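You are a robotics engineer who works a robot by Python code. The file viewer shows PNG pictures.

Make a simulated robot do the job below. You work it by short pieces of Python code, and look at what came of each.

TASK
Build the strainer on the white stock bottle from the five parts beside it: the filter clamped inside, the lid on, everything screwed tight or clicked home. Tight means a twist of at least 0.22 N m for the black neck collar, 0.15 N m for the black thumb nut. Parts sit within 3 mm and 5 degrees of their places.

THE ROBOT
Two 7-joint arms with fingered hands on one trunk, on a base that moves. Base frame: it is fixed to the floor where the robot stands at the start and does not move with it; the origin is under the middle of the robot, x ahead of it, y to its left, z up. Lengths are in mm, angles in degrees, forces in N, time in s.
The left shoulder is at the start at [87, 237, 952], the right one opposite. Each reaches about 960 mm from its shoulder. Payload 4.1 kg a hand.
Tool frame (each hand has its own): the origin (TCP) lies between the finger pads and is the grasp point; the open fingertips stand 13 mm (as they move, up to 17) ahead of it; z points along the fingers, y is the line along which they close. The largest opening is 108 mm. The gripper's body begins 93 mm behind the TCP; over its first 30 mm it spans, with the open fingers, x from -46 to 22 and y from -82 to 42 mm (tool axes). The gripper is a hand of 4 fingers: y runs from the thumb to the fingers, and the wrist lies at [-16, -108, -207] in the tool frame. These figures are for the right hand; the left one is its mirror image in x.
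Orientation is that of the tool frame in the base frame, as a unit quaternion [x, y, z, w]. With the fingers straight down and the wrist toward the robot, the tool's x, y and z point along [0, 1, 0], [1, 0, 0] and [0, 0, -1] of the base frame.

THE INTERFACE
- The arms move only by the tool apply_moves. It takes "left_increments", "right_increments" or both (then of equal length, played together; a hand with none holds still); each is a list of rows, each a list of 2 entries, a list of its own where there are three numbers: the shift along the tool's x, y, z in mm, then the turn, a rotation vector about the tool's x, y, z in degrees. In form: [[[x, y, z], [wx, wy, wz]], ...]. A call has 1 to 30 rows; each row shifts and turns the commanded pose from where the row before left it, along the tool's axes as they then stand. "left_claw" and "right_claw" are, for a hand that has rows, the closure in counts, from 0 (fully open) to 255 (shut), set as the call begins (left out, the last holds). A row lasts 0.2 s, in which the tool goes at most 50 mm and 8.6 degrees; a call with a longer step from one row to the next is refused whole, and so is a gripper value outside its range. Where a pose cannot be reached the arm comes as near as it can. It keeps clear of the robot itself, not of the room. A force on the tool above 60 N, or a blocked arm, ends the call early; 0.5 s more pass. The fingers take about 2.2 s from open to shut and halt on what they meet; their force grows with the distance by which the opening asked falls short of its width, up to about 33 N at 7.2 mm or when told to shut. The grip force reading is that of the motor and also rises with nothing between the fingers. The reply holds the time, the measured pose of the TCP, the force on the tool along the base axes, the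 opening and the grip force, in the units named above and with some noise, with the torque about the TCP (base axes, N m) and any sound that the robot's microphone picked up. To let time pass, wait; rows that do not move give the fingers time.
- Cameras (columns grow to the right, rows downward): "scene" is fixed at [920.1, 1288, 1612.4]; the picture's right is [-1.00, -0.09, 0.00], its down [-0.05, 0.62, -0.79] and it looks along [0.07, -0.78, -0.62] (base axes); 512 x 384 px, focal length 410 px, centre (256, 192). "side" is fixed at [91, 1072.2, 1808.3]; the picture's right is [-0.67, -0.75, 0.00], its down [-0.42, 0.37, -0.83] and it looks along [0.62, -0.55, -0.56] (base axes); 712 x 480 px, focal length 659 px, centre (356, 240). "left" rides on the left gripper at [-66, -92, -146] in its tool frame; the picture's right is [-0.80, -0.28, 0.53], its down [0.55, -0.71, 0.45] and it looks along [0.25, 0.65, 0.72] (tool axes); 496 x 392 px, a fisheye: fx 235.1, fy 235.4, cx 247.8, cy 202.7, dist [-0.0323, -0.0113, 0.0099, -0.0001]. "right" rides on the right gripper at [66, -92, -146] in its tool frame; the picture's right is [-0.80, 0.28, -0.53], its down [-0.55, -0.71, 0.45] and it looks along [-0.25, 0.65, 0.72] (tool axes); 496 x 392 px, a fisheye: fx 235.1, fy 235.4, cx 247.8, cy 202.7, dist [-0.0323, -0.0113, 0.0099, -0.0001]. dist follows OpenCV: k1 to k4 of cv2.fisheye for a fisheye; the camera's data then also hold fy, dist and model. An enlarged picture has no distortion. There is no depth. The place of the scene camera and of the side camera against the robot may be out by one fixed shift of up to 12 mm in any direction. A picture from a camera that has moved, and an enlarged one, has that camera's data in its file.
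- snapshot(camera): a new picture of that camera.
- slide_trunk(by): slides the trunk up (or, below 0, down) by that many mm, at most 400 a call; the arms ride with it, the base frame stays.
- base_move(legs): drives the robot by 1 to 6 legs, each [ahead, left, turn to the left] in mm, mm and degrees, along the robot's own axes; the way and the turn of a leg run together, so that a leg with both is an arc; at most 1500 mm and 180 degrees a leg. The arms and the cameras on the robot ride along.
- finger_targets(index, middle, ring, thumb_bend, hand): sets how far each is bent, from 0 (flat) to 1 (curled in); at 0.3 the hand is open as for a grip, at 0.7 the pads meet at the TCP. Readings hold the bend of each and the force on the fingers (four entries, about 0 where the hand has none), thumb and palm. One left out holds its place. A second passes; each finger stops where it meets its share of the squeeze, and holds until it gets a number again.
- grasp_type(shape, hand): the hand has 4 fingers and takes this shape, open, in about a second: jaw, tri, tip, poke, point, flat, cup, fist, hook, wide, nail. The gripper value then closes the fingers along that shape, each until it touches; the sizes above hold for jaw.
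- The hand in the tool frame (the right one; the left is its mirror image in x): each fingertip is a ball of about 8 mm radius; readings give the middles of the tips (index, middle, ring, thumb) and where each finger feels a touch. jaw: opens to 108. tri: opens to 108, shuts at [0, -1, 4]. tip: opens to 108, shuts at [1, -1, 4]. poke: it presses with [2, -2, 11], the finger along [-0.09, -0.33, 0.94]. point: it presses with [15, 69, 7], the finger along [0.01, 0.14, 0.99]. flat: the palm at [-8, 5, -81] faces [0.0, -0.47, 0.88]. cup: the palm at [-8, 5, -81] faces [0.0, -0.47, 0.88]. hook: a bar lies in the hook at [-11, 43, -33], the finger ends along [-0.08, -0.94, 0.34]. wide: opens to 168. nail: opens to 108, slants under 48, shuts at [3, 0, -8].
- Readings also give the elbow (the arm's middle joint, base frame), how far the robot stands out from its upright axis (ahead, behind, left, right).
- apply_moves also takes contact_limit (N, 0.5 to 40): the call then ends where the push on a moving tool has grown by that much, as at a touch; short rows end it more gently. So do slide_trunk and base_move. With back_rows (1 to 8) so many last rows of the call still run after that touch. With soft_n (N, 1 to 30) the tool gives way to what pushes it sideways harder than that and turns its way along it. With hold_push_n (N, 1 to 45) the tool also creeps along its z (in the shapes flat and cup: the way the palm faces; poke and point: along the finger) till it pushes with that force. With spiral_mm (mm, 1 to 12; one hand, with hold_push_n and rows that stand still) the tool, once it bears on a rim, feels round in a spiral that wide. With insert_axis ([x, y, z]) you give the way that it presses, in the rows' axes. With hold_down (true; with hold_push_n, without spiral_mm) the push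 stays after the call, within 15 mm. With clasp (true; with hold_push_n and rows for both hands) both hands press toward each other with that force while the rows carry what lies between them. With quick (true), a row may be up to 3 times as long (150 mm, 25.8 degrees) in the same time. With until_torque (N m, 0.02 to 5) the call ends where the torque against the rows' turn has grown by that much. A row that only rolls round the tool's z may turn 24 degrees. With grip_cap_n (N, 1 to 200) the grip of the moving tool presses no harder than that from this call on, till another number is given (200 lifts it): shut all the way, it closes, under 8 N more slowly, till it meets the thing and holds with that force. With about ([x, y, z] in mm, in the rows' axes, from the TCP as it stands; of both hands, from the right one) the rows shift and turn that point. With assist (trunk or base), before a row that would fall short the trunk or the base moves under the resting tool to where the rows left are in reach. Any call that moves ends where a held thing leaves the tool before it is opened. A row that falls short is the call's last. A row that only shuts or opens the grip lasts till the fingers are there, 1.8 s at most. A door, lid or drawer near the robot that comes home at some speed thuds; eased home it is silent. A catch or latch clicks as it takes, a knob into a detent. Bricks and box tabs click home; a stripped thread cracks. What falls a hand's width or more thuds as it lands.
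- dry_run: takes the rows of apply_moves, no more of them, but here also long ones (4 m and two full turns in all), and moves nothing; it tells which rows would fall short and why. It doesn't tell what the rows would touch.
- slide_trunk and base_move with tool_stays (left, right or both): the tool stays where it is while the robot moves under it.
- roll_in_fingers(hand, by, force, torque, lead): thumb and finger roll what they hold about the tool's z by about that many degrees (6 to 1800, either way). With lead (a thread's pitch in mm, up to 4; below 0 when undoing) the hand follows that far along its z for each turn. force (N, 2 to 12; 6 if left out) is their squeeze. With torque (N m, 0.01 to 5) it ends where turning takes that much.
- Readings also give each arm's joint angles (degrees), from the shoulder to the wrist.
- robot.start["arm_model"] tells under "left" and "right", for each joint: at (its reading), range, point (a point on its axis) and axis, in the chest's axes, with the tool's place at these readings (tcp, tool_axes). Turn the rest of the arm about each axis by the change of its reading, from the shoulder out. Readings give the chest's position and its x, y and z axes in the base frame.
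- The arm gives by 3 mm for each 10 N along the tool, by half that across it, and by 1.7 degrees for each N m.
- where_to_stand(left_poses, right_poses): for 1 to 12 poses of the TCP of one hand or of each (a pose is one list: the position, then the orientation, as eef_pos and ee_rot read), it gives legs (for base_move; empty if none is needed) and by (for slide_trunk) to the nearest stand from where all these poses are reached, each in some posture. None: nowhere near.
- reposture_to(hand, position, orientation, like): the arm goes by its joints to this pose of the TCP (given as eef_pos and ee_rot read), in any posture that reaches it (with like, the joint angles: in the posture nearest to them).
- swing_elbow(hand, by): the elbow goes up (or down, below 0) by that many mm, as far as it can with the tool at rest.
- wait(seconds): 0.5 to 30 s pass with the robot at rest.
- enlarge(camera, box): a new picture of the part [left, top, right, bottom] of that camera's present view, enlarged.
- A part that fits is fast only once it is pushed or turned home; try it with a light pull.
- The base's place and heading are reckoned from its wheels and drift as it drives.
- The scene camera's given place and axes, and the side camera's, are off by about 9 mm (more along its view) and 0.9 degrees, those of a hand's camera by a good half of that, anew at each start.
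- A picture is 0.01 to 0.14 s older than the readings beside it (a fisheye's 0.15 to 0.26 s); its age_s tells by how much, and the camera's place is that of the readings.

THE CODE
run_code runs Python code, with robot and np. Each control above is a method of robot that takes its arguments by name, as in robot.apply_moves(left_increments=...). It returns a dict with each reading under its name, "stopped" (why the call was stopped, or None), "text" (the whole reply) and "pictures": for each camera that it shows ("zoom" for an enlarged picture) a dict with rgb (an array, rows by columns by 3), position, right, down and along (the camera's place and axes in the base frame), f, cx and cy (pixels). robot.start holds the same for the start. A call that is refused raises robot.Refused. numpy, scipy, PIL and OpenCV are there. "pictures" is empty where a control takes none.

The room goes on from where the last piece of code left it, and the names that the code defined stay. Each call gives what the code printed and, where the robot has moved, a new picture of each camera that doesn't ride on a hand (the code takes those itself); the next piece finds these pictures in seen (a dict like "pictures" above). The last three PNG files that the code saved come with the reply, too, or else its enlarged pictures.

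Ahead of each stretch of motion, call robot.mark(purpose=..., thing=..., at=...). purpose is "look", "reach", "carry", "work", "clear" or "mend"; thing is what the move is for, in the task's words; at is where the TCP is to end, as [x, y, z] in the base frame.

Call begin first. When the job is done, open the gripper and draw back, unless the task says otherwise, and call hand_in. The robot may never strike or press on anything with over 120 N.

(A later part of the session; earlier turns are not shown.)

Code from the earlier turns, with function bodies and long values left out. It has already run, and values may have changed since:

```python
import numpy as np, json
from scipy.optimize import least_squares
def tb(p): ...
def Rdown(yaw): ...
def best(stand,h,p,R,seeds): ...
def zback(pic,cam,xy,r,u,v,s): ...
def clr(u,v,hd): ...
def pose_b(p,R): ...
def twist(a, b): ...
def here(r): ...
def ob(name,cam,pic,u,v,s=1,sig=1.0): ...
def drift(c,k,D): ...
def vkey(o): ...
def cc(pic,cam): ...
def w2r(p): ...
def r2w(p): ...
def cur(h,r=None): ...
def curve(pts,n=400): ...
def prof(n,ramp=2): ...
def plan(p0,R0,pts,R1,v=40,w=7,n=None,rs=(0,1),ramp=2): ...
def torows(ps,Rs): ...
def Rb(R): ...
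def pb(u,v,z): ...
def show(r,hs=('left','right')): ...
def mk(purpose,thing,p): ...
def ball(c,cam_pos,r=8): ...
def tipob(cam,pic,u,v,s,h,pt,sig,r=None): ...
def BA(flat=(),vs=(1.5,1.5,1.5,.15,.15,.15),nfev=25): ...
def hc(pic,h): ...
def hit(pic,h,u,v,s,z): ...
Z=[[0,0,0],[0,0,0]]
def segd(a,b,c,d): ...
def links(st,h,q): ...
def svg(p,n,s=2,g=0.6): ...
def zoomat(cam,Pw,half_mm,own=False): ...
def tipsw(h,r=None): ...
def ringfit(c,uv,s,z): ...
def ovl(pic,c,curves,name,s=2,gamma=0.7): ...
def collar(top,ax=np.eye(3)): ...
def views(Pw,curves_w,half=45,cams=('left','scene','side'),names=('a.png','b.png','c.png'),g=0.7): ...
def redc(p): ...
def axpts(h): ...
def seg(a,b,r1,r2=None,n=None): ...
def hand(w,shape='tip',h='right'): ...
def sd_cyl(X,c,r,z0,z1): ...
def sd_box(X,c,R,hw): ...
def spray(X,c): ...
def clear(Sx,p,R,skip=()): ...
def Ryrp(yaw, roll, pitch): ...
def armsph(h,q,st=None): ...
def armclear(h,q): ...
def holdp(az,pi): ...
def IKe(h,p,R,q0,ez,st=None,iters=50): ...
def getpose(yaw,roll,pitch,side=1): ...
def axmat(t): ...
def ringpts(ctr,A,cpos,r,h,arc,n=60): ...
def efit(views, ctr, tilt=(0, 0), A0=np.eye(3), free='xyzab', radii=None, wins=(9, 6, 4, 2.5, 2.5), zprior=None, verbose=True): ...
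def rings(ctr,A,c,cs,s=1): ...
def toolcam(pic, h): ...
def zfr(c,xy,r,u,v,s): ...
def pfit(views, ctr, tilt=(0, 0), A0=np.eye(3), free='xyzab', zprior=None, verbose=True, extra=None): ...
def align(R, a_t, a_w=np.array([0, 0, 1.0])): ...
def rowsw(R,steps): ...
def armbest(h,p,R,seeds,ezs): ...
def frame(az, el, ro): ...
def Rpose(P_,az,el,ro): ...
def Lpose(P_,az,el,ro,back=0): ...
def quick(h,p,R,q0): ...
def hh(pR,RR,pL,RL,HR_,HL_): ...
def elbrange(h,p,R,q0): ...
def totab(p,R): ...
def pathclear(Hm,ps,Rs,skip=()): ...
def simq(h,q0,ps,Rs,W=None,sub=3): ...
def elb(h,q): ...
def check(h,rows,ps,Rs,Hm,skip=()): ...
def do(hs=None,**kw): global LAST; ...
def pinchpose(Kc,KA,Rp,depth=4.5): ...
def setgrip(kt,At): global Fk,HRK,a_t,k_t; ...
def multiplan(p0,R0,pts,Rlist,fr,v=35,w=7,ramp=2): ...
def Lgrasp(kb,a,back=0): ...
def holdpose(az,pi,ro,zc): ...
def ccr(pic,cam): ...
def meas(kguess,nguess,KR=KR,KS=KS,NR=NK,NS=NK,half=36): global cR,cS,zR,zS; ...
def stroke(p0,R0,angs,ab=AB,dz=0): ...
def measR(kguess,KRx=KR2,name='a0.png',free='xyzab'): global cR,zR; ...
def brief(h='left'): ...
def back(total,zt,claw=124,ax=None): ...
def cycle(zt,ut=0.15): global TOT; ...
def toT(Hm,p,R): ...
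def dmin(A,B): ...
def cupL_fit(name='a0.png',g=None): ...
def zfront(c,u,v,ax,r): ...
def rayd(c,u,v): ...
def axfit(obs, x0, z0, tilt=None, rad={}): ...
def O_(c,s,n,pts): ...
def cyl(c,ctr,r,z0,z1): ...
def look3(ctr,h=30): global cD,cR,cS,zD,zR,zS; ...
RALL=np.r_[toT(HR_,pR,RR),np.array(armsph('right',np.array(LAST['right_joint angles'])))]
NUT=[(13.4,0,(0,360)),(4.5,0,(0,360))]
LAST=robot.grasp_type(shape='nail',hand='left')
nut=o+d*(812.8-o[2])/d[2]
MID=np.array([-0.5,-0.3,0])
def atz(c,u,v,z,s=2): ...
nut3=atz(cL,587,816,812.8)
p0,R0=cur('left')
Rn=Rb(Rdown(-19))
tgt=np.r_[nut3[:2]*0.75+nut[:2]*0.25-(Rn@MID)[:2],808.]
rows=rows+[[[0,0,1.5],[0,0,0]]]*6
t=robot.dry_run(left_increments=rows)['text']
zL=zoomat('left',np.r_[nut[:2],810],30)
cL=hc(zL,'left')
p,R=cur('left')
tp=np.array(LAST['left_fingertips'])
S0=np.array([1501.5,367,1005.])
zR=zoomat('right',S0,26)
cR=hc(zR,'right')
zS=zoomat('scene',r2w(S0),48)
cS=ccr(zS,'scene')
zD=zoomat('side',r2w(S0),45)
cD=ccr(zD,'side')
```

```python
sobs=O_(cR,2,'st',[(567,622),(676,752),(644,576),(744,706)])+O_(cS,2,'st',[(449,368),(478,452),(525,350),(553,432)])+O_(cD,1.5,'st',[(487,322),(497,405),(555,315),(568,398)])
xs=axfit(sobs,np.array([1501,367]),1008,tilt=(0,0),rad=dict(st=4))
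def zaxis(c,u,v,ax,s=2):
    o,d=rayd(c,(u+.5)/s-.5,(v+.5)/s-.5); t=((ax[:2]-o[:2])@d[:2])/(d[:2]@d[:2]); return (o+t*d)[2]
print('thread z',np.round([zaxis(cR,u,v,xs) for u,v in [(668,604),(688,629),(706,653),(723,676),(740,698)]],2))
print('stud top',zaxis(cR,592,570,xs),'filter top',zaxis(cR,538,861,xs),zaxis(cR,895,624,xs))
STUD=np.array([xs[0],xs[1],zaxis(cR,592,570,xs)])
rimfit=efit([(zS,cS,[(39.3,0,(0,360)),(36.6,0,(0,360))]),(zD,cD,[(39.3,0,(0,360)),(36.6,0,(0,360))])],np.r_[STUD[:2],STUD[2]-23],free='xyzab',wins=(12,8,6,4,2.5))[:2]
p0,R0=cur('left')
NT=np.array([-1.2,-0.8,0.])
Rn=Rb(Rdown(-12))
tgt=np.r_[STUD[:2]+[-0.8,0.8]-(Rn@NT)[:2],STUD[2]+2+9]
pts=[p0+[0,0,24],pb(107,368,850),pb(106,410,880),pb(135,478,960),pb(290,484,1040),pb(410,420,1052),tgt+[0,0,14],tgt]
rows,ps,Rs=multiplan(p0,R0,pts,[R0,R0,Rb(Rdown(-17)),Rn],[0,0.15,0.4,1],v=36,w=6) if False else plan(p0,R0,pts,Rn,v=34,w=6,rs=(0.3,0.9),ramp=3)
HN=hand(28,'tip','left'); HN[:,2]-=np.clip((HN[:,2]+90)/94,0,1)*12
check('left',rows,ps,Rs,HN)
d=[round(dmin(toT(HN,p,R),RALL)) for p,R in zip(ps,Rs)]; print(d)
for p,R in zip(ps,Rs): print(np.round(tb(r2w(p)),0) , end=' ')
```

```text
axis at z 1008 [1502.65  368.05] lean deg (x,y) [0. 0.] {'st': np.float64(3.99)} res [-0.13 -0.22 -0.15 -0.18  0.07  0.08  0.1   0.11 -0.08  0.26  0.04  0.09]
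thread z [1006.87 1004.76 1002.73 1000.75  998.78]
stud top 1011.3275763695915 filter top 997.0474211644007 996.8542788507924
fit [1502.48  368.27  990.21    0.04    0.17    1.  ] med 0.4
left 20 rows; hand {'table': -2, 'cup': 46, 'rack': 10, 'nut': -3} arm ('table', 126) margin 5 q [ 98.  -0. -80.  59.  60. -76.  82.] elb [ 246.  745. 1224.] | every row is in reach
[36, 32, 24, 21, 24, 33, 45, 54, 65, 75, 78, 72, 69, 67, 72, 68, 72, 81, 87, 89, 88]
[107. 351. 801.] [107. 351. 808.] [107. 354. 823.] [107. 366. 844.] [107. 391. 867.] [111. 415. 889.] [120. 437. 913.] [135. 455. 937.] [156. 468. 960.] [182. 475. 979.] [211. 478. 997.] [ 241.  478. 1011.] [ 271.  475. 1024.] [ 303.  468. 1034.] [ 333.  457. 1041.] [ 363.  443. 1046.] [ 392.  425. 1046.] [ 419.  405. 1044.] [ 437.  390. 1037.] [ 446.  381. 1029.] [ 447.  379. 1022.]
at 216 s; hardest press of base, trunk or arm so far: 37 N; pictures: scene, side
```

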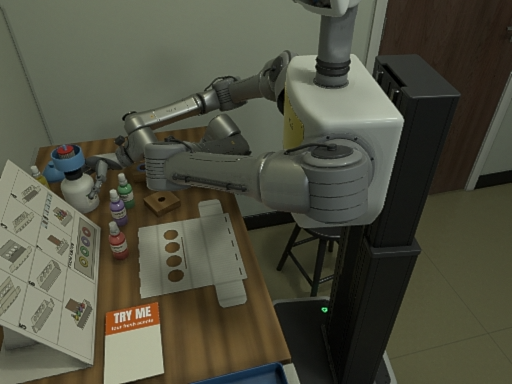

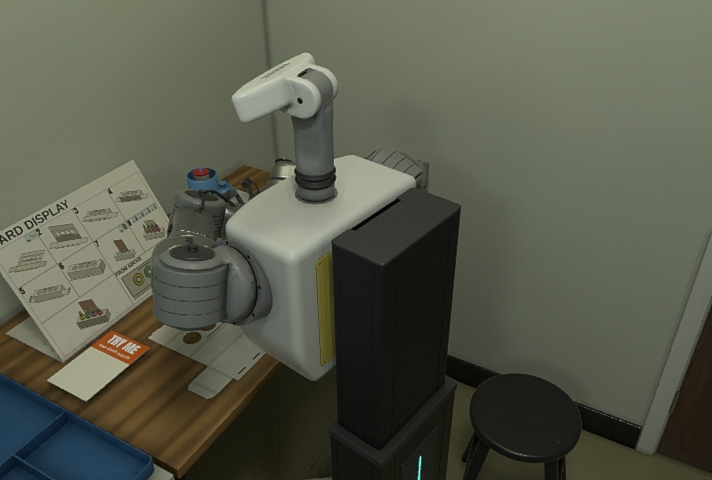

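```python
mk('carry','black thumb nut',tgt-[0,0,14])
do(left_increments=rows)
print(LAST['left_touch'])
def look4(ctr):
    global zR,cR,zS,cS,zD,cD,zL,cL
    zR=zoomat('right',ctr,24); cR=hc(zR,'right'); svg(zR,'a0.png',2,0.6)
    zS=zoomat('scene',r2w(ctr),44); cS=ccr(zS,'scene'); svg(zS,'a1.png',2,0.6)
    zD=zoomat('side',r2w(ctr),42); cD=ccr(zD,'side'); svg(zD,'a2.png',1.5,0.6)
    zL=zoomat('left',ctr,30); cL=hc(zL,'left')
look4(STUD+[0,0,4])
```

```text
t 220.0 stopped None
  > left joints allow a turn about the tool's z of: [80.0, -20.0]
  > hardest press of base, trunk or arm so far: 37 N
left pos [1502.1  371.4 1022.7] tab [ 447.1   380.69 1022.7 ] yaw -12.0 z [0.001, 0.002, -1.0] F [0.4, -0.5, 0.4] T [0.03, 0.0, -0.02] w 23.1 gf 4.9
   q [102.7, 1.5, -87.6, 61.6, 66.6, -71.8, 86.1] elb [ 244.  754. 1255.] tips [[-2.5, 18.9, -7.5], [9.1, -3.4, -62.3], [27.5, -5.2, -69.2], [0.2, -20.4, -8.7]] ff [4.2, 0.1, 0.0, 0.0, 4.4, 0.1]
   meas-cmd [-0.39  1.26  0.37] [ 0.09 -0.08  0.03]
[[-2.0, 13.7, -7.7], None, None, [-0.2, -13.3, -9.3]]
at 220 s; hardest press of base, trunk or arm so far: 37 N; pictures: scene, side, a0.png, a1.png, a2.png
```

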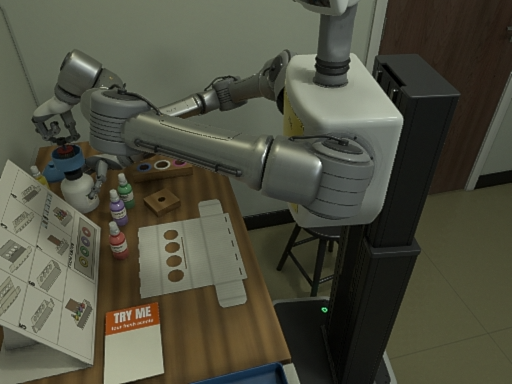

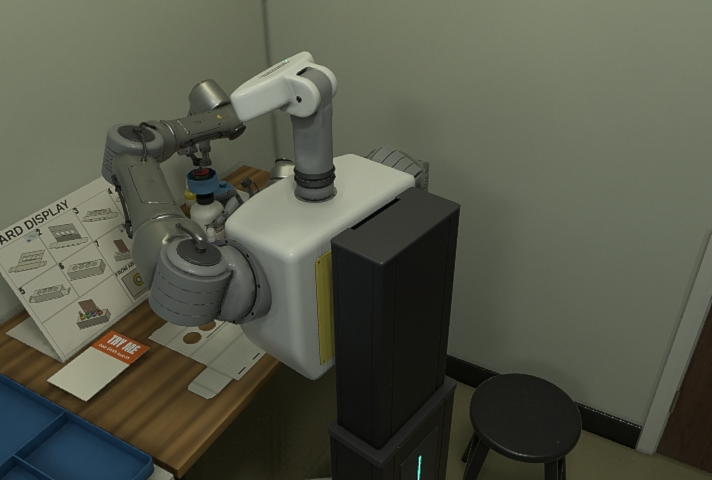

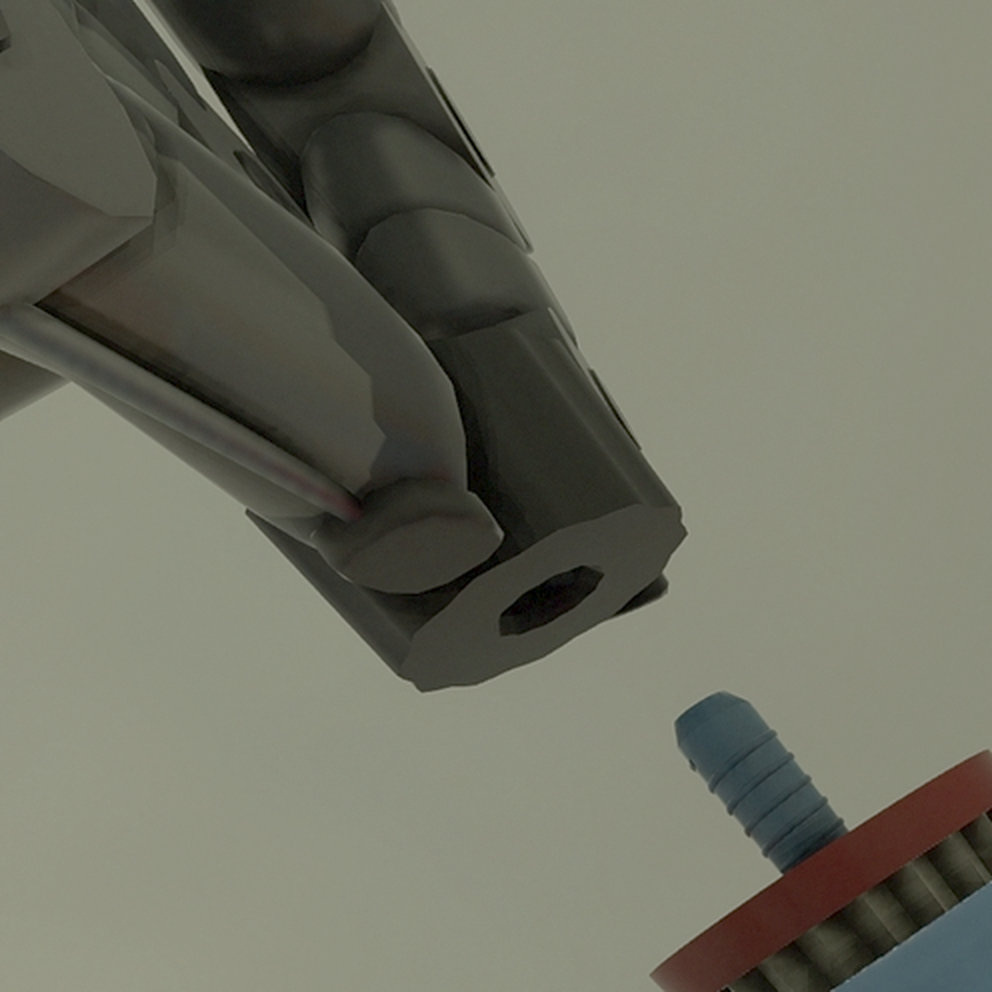

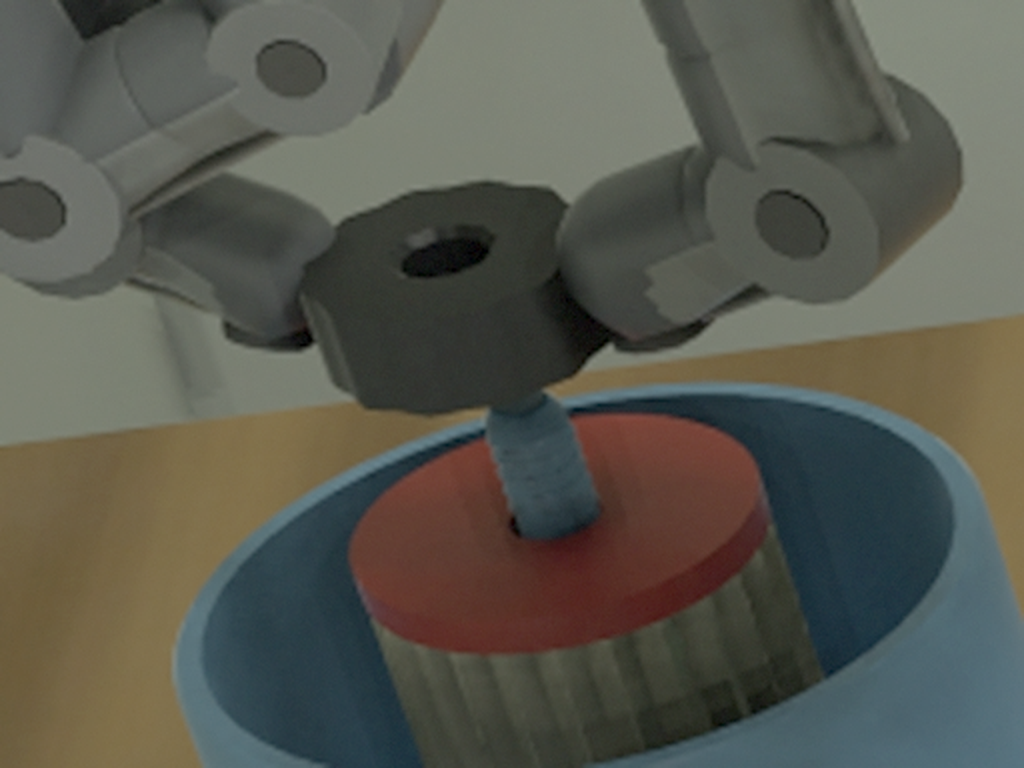

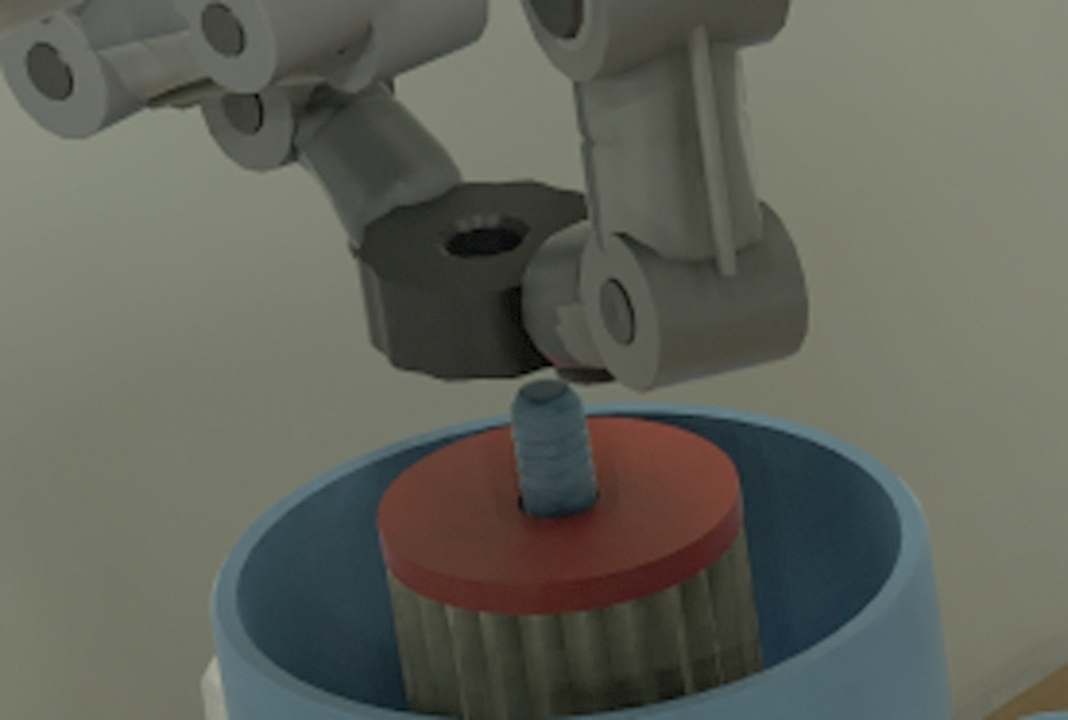

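```python
def lsq_axis(obs,h):
    # obs: (cam,scale,(u,v),dz): point on a vertical axis at z0+dz
    def f(x):
        out=[]
        for c,s,(u,v),dz in obs:
            o,d=rayd(c,(u+.5)/s-.5,(v+.5)/s-.5); P=np.array([x[0],x[1],x[2]+dz]); e=(P-o)-((P-o)@d)*d; out+=list(e)
        return out
    s=least_squares(f,h); print(np.round(s.x,2),'res',np.round(np.linalg.norm(np.reshape(s.fun,(-1,3)),axis=1),2)); return s.x
nb=lsq_axis([(cR,2,(551,600),0),(cS,2,(446,249),11.3),(cD,1.5,(486,235),11.3)],STUD+[0,0,10])
st=lsq_axis([(cR,2,(697,706),0),(cS,2,(518,403),0),(cD,1.5,(546,391),0)],STUD)
print('offset',np.round(st-nb,2))
p,R=cur('left'); print('nut bottom in tool',R.T@(nb-p))
nf=efit([(zR,cR,[(13.0,0,(0,360)),(4.5,0,(0,360))]),(zS,cS,[(13.0,11.3,(110,250)),(5,11.3,(0,360)),(13,0,(-70,60))])],nb,free='xyzab',wins=(6,4,2.5))[:2]
ovl(zR,cR,rings(nb,np.eye(3),cR,[(13.2,0,(0,360)),(4.5,0,(0,360)),(13.2,11.3,(-90,90))])+cyl(cR,st,4,1000,1020),'a0.png',2,0.6)
ovl(zL,cL,rings(nb,np.eye(3),cL,[(13.2,11.3,(0,360)),(5,11.3,(0,360))])+rings(st,np.eye(3),cL,[(4,-2,(0,360)),(19.6,-14.3,(0,360))]),'a1.png',2,0.6)
ovl(zS,cS,rings(nb,np.eye(3),cS,[(13.2,11.3,(0,360)),(5,11.3,(0,360)),(13.2,0,(-90,90))])+cyl(cS,st,4,1000,1020),'a2.png',2,0.6)
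```

```text
[1501.86  372.15 1021.7 ] res [0.12 0.07 0.18]
[1502.63  367.77 1011.67] res [0.6  0.28 0.43]
offset [  0.78  -4.38 -10.04]
nut bottom in tool [ 0.77 -0.14  1.  ]
fit [1502.01  372.37 1021.7    -0.46    0.66    1.  ] med 0.49
at 220 s; hardest press of base, trunk or arm so far: 37 N; pictures: a0.png, a1.png, a2.png
```

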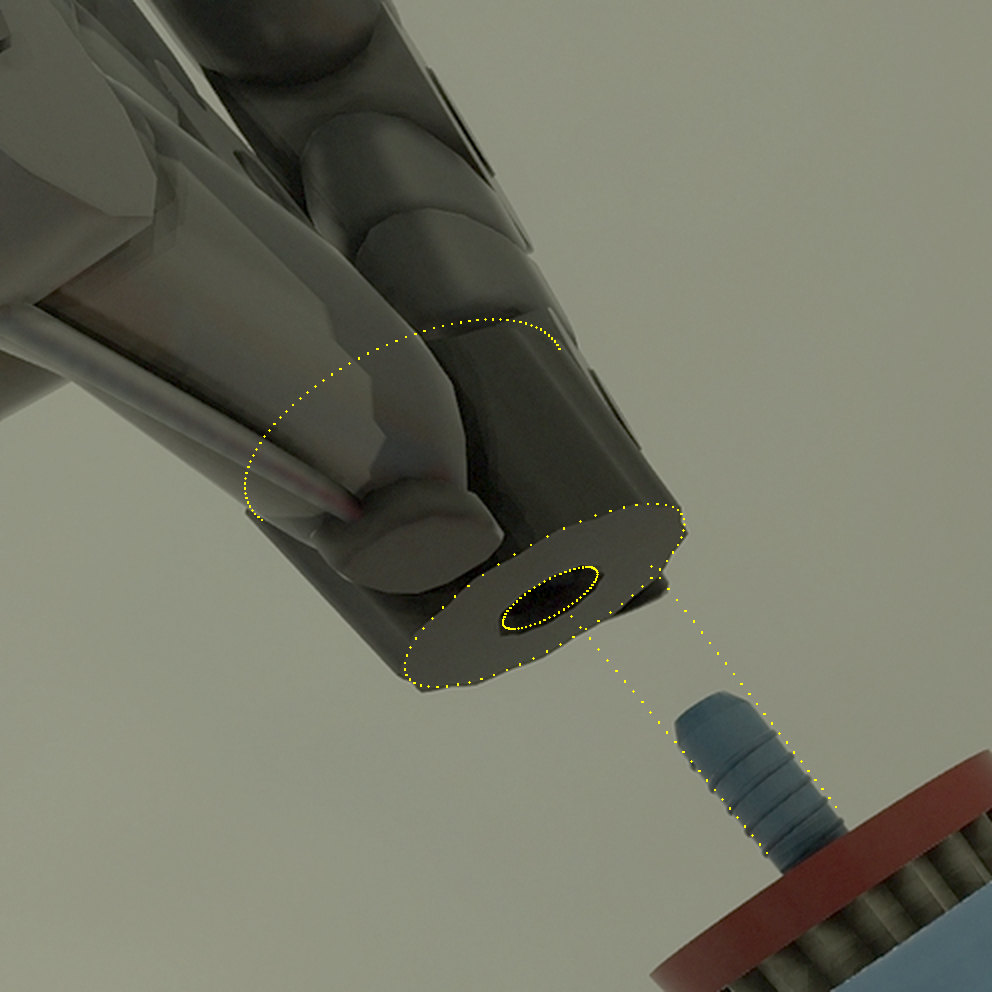

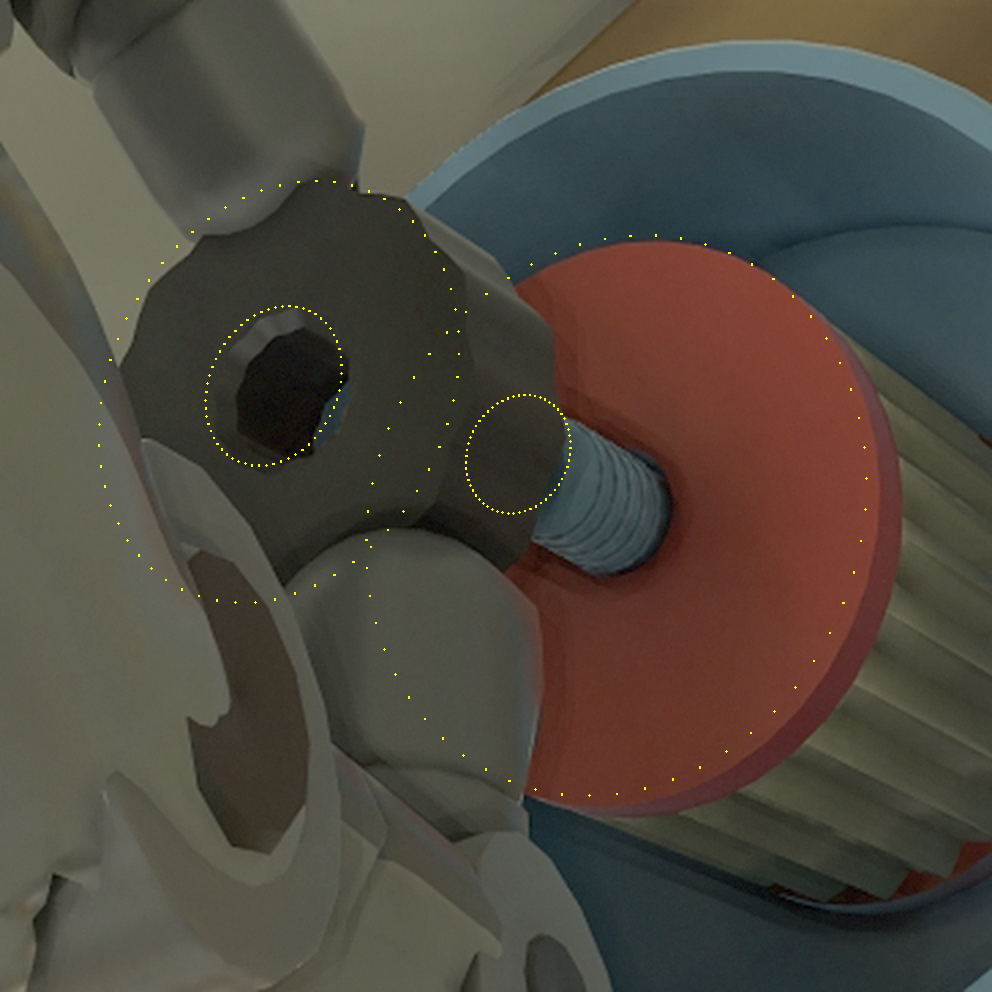

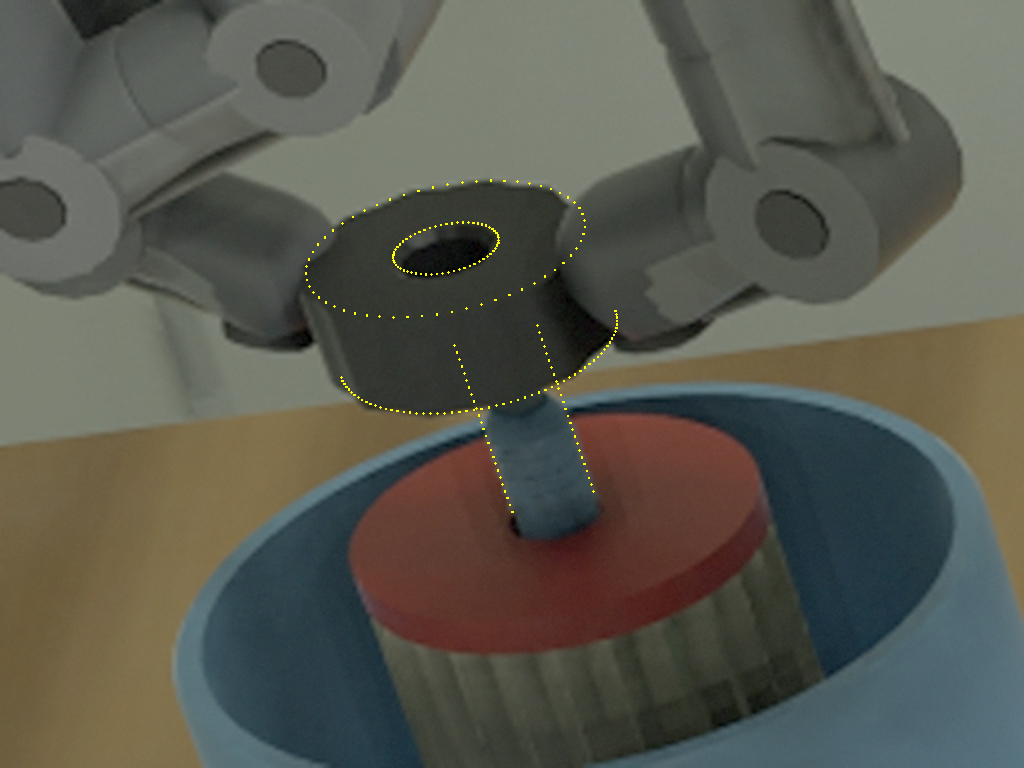

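```python
p0,R0=cur('left')
do(left_increments=rowsw(R0,[[0.2,-1.7,-1.5],[0.2,-1.8,-3],[0.1,-0.7,-2.5]]))
look4(STUD+[0,0,2])
b=np.array([1502.4,368.0,1011.5])
ovl(zR,cR,cyl(cR,b,4,1000,1016)+cyl(cR,b,13.4,1012,1028),'a0.png',2,0.6)
ovl(zS,cS,cyl(cS,b,4,1000,1012)+rings(b+[0,0,3],np.eye(3),cS,[(13.2,11.3,(0,360)),(5,11.3,(0,360)),(13.2,0,(-90,90))]),'a1.png',2,0.6)
ovl(zD,cD,cyl(cD,b,4,1000,1012)+rings(b+[0,0,3],np.eye(3),cD,[(13.2,11.3,(0,360)),(5,11.3,(0,360)),(13.2,0,(-90,90))]),'a2.png',1.5,0.6)
```

```text
t 221.1 stopped None
  > left joints allow a turn about the tool's z of: [80.0, -20.0]
  > hardest press of base, trunk or arm so far: 37 N
left pos [1504.   365.7 1015.7] tab [ 446.99  374.69 1015.7 ] yaw -12.0 z [0.001, 0.002, -1.0] F [0.2, 0.3, -0.4] T [0.02, 0.0, -0.01] w 23.6 gf 4.9
   q [102.3, 0.1, -87.9, 59.8, 66.4, -71.3, 85.8] elb [ 239.  746. 1249.] tips [[-2.5, 18.9, -7.5], [9.1, -3.4, -62.3], [27.5, -5.2, -69.2], [0.2, -20.4, -8.7]] ff [4.6, 0.0, 0.0, 0.0, 4.7, 0.0]
   meas-cmd [ 1.03 -0.23  0.37] [ 0.09 -0.08  0.03]
at 221 s; hardest press of base, trunk or arm so far: 37 N; pictures: scene, side, a0.png, a1.png, a2.png
```

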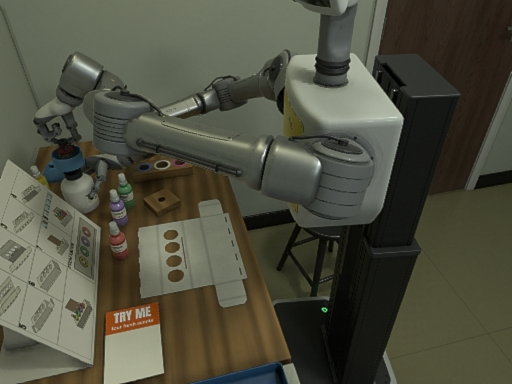

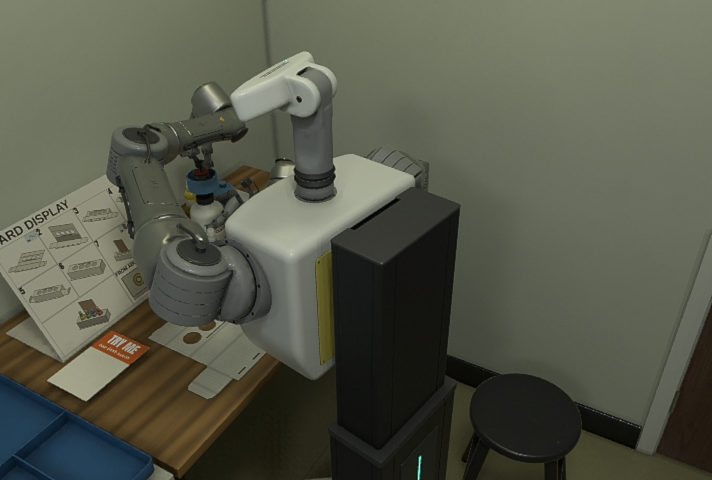

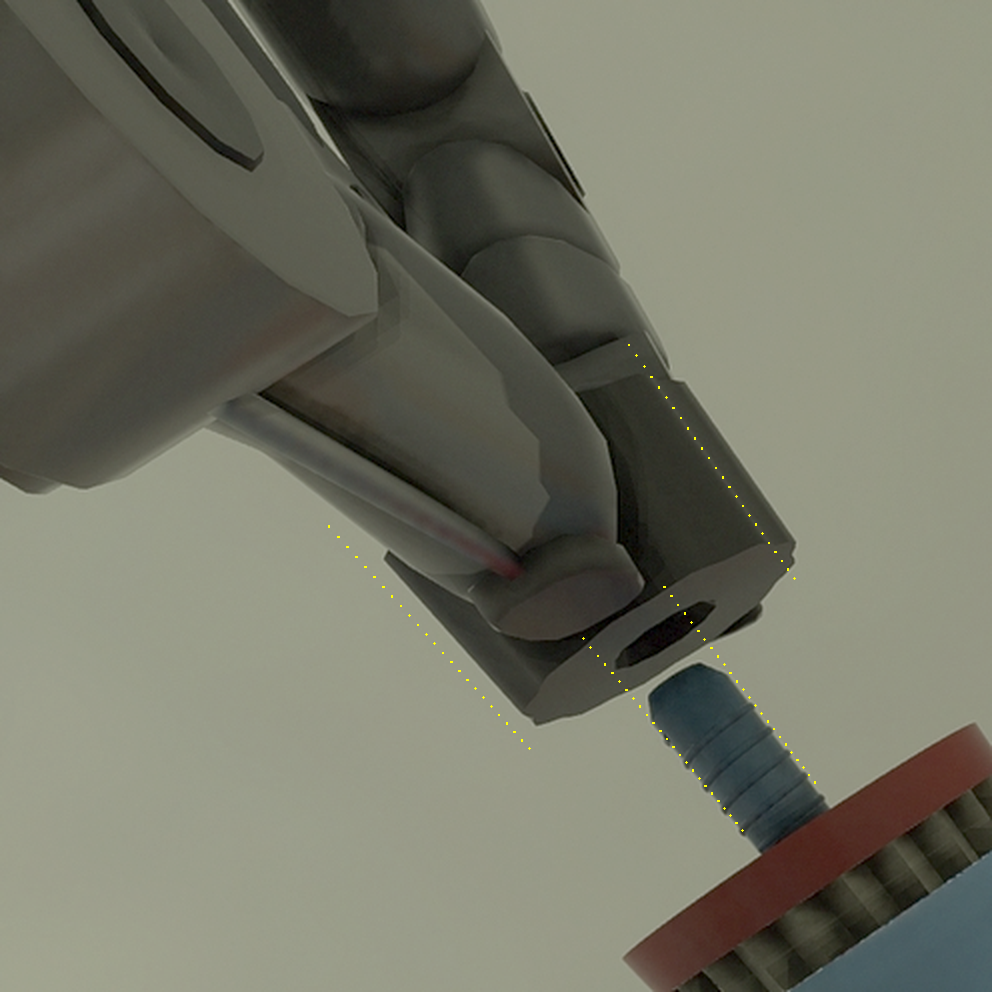

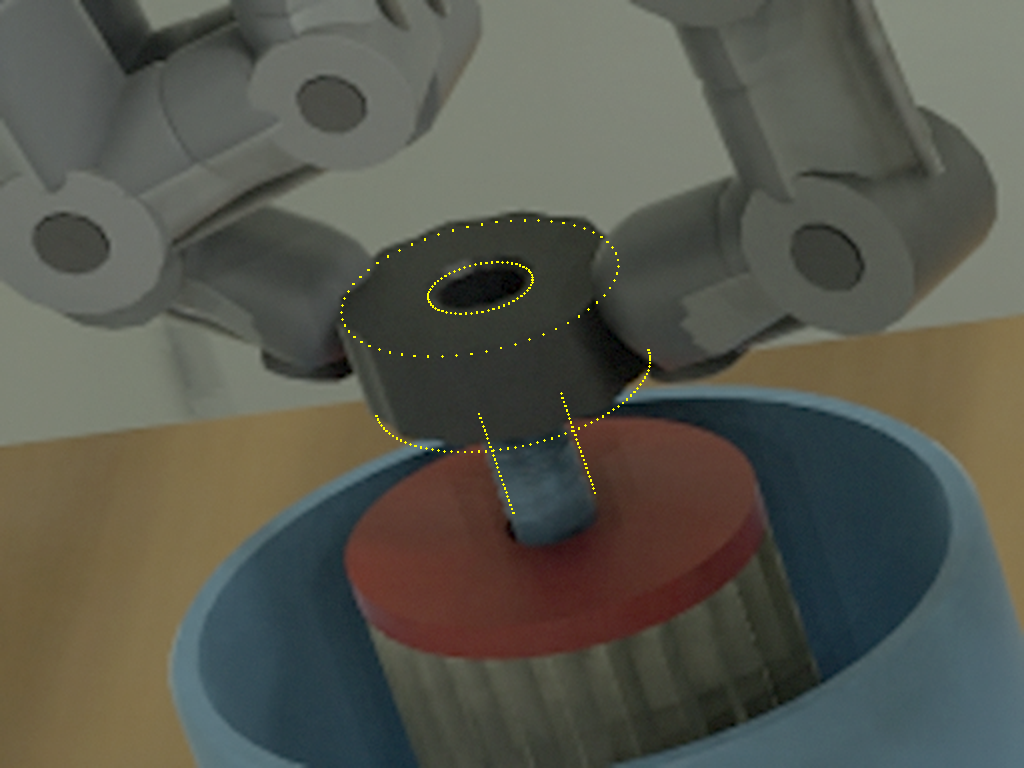

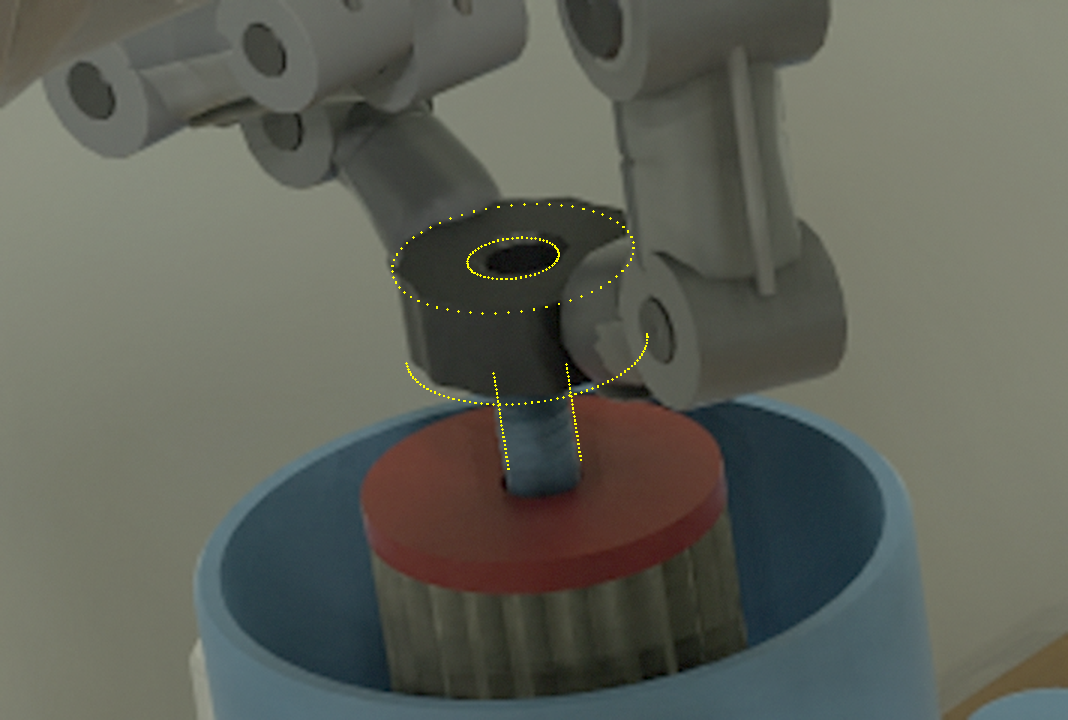

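```python
p0,R0=cur('left')
do(left_increments=rowsw(R0,[[-0.25,0.5,-1],[-0.15,0.4,-1.2]]+[[0,0,-1.3]]*10),contact_limit=2)
print('sank',p0-cur('left')[0])
look4(STUD+[0,0,-2])
```

```text
t 223.9 stopped stopped in row 11 (left hand): the force on the tool changed by as much as was asked; the commanded pose now lies on the row's line, as far along as the tool got
  > left joints allow a turn about the tool's z of: [80.0, -20.0]
  > hardest press of base, trunk or arm so far: 37 N
  > stopped in row 11 (left hand): the force on the tool changed by as much as was asked; the commanded pose now lies on the row's line, as far along as the tool got
left pos [1503.2  368.4 1004.3] tab [ 447.14  377.5  1004.3 ] yaw -12.0 z [0.003, 0.003, -1.0] F [0.2, 0.7, 1.3] T [-0.02, 0.03, 0.0] w 23.5 gf 4.8
   q [102.1, 0.1, -89.5, 60.3, 66.6, -70.2, 86.9] elb [ 238.  745. 1244.] tips [[-2.5, 18.9, -7.5], [9.1, -3.4, -62.3], [27.5, -5.2, -69.2], [0.2, -20.4, -8.7]] ff [4.9, 0.1, 0.1, 0.0, 4.6, 0.0]
   meas-cmd [0. 0. 0.] [0. 0. 0.]
sank [ 0.8 -2.7 11.4]
at 224 s; hardest press of base, trunk or arm so far: 37 N; pictures: scene, side, a0.png, a1.png, a2.png
```

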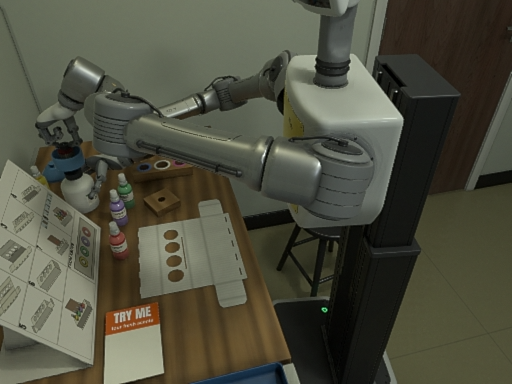

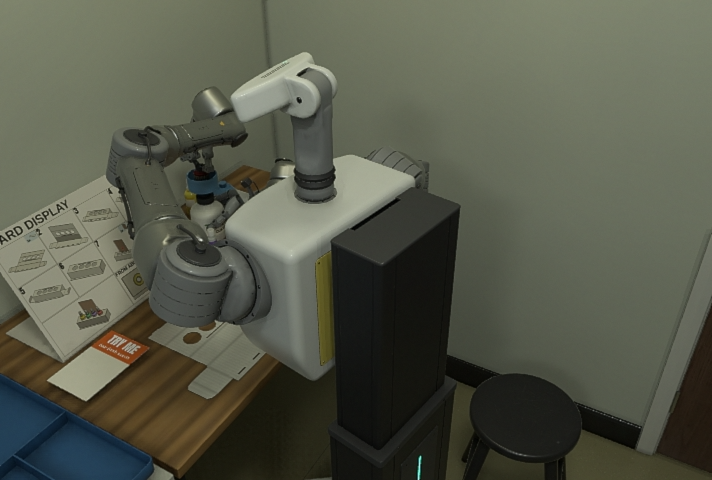

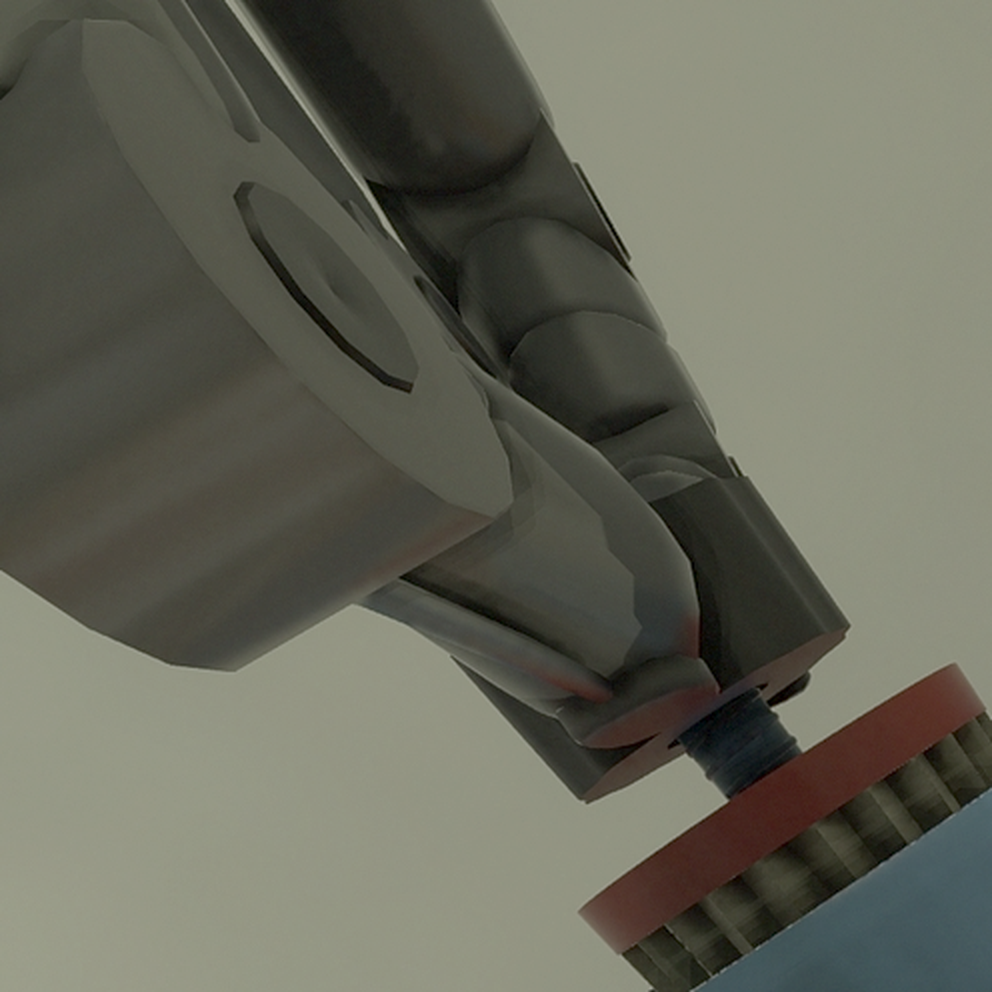

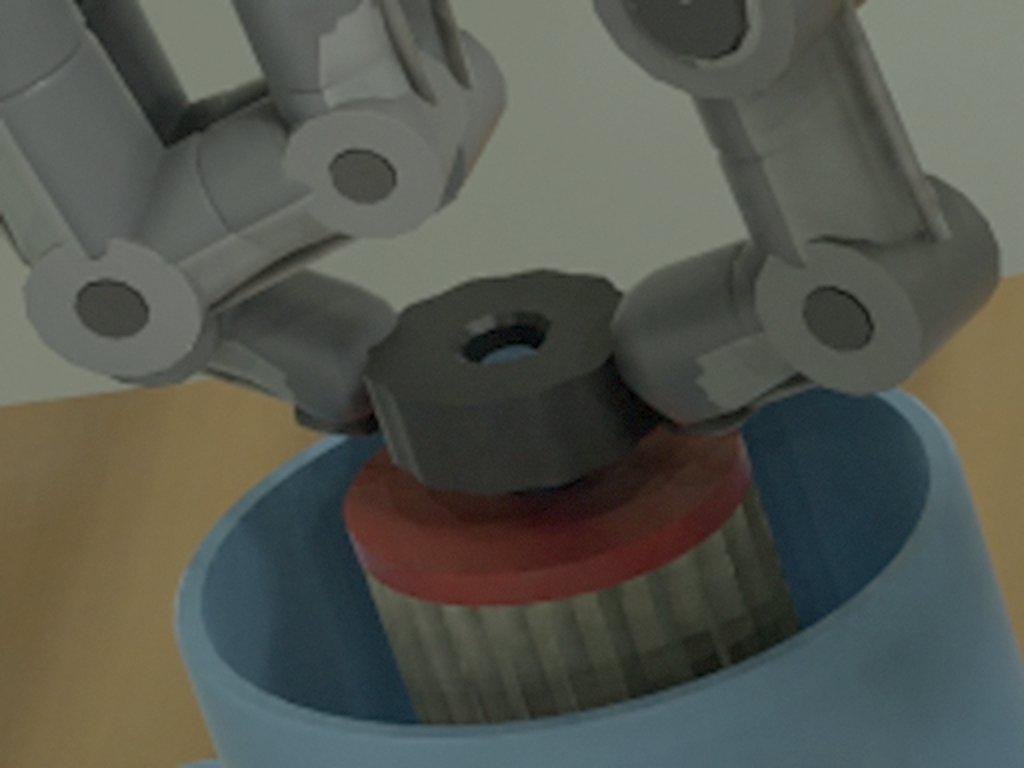

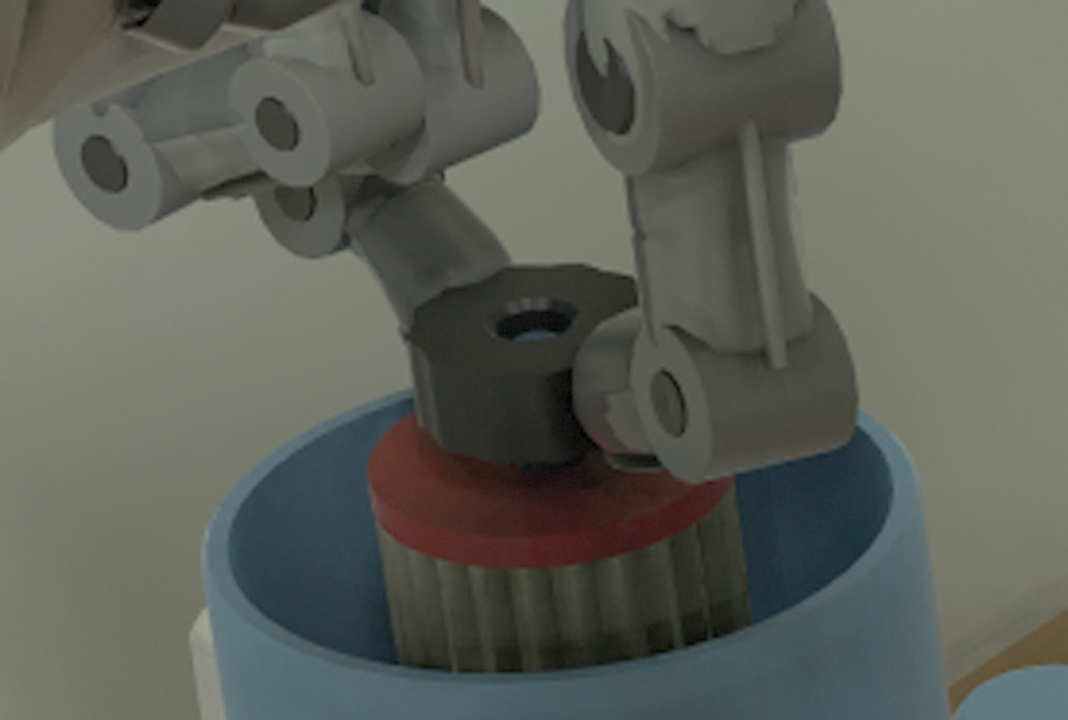

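```python
def nutgap(name='a0.png'):
    global zR,cR
    zR=zoomat('right',STUD+[0,0,-8],20); cR=hc(zR,'right')
    b=np.array([STUD[0],STUD[1],997.0])
    ovl(zR,cR,rings(b,np.eye(3),cR,[(19.6,0,(-100,100))])+[np.array([np.r_[b[:2]+sg*13.4*np.array([0.37,-0.93]),997+k] for k in range(0,20)]) for sg in (1,-1)],name,2,0.6)
p0,R0=cur('left')
mk('work','black thumb nut',p0-[0,0,6])
LAST=robot.roll_in_fingers(hand='left',by=400,force=6,torque=0.1,lead=1.8); show(LAST,('left',))
print([l for l in LAST['text'].split('\n') if not l.startswith(('left_','right_'))])
print('sank',p0-cur('left')[0])
look4(STUD+[0,0,-2]); nutgap()
```

```text
t 282.9 stopped None
  > hardest press of base, trunk or arm so far: 37 N
  > fingers rolled: 400.0
  > strokes: 7
left pos [1503.7  367.8 1001.4] tab [ 447.41  376.77 1001.4 ] yaw -52.0 z [0.013, 0.005, -1.0] F [-0.7, 0.4, 0.3] T [0.0, 0.0, 0.0] w 34.2 gf 0.1
   q [86.3, 3.7, -65.2, 64.5, 56.9, -63.8, 37.3] elb [ 265.  796. 1166.] tips [[-0.5, 24.4, -8.5], [9.6, -3.2, -51.4], [26.9, -8.4, -58.7], [1.2, -24.7, -8.3]] ff [0.0, 0.1, 0.0, 0.1, 0.0, 0.1]
['t: 282.9', 'trunk travel left (down, up): [-696.0, 244.0]', 'robot x, y, heading: [765.2, 498.5, 9.9]', 'stands out: [764.0, 289.0, 313.0, 624.0]', 'chest position: [769.5, 498.7, 1190.7]', 'chest axes: [[0.9856, 0.1688, -0.0044], [-0.1688, 0.9856, 0.0023], [0.0047, -0.0016, 1.0]]', 'hardest press of base, trunk or arm so far: 37 N', 'fingers rolled: 400.0', 'strokes: 7']
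sank [-0.5  0.6  2.9]
at 283 s; hardest press of base, trunk or arm so far: 37 N; pictures: scene, side, a1.png, a2.png, a0.png
```

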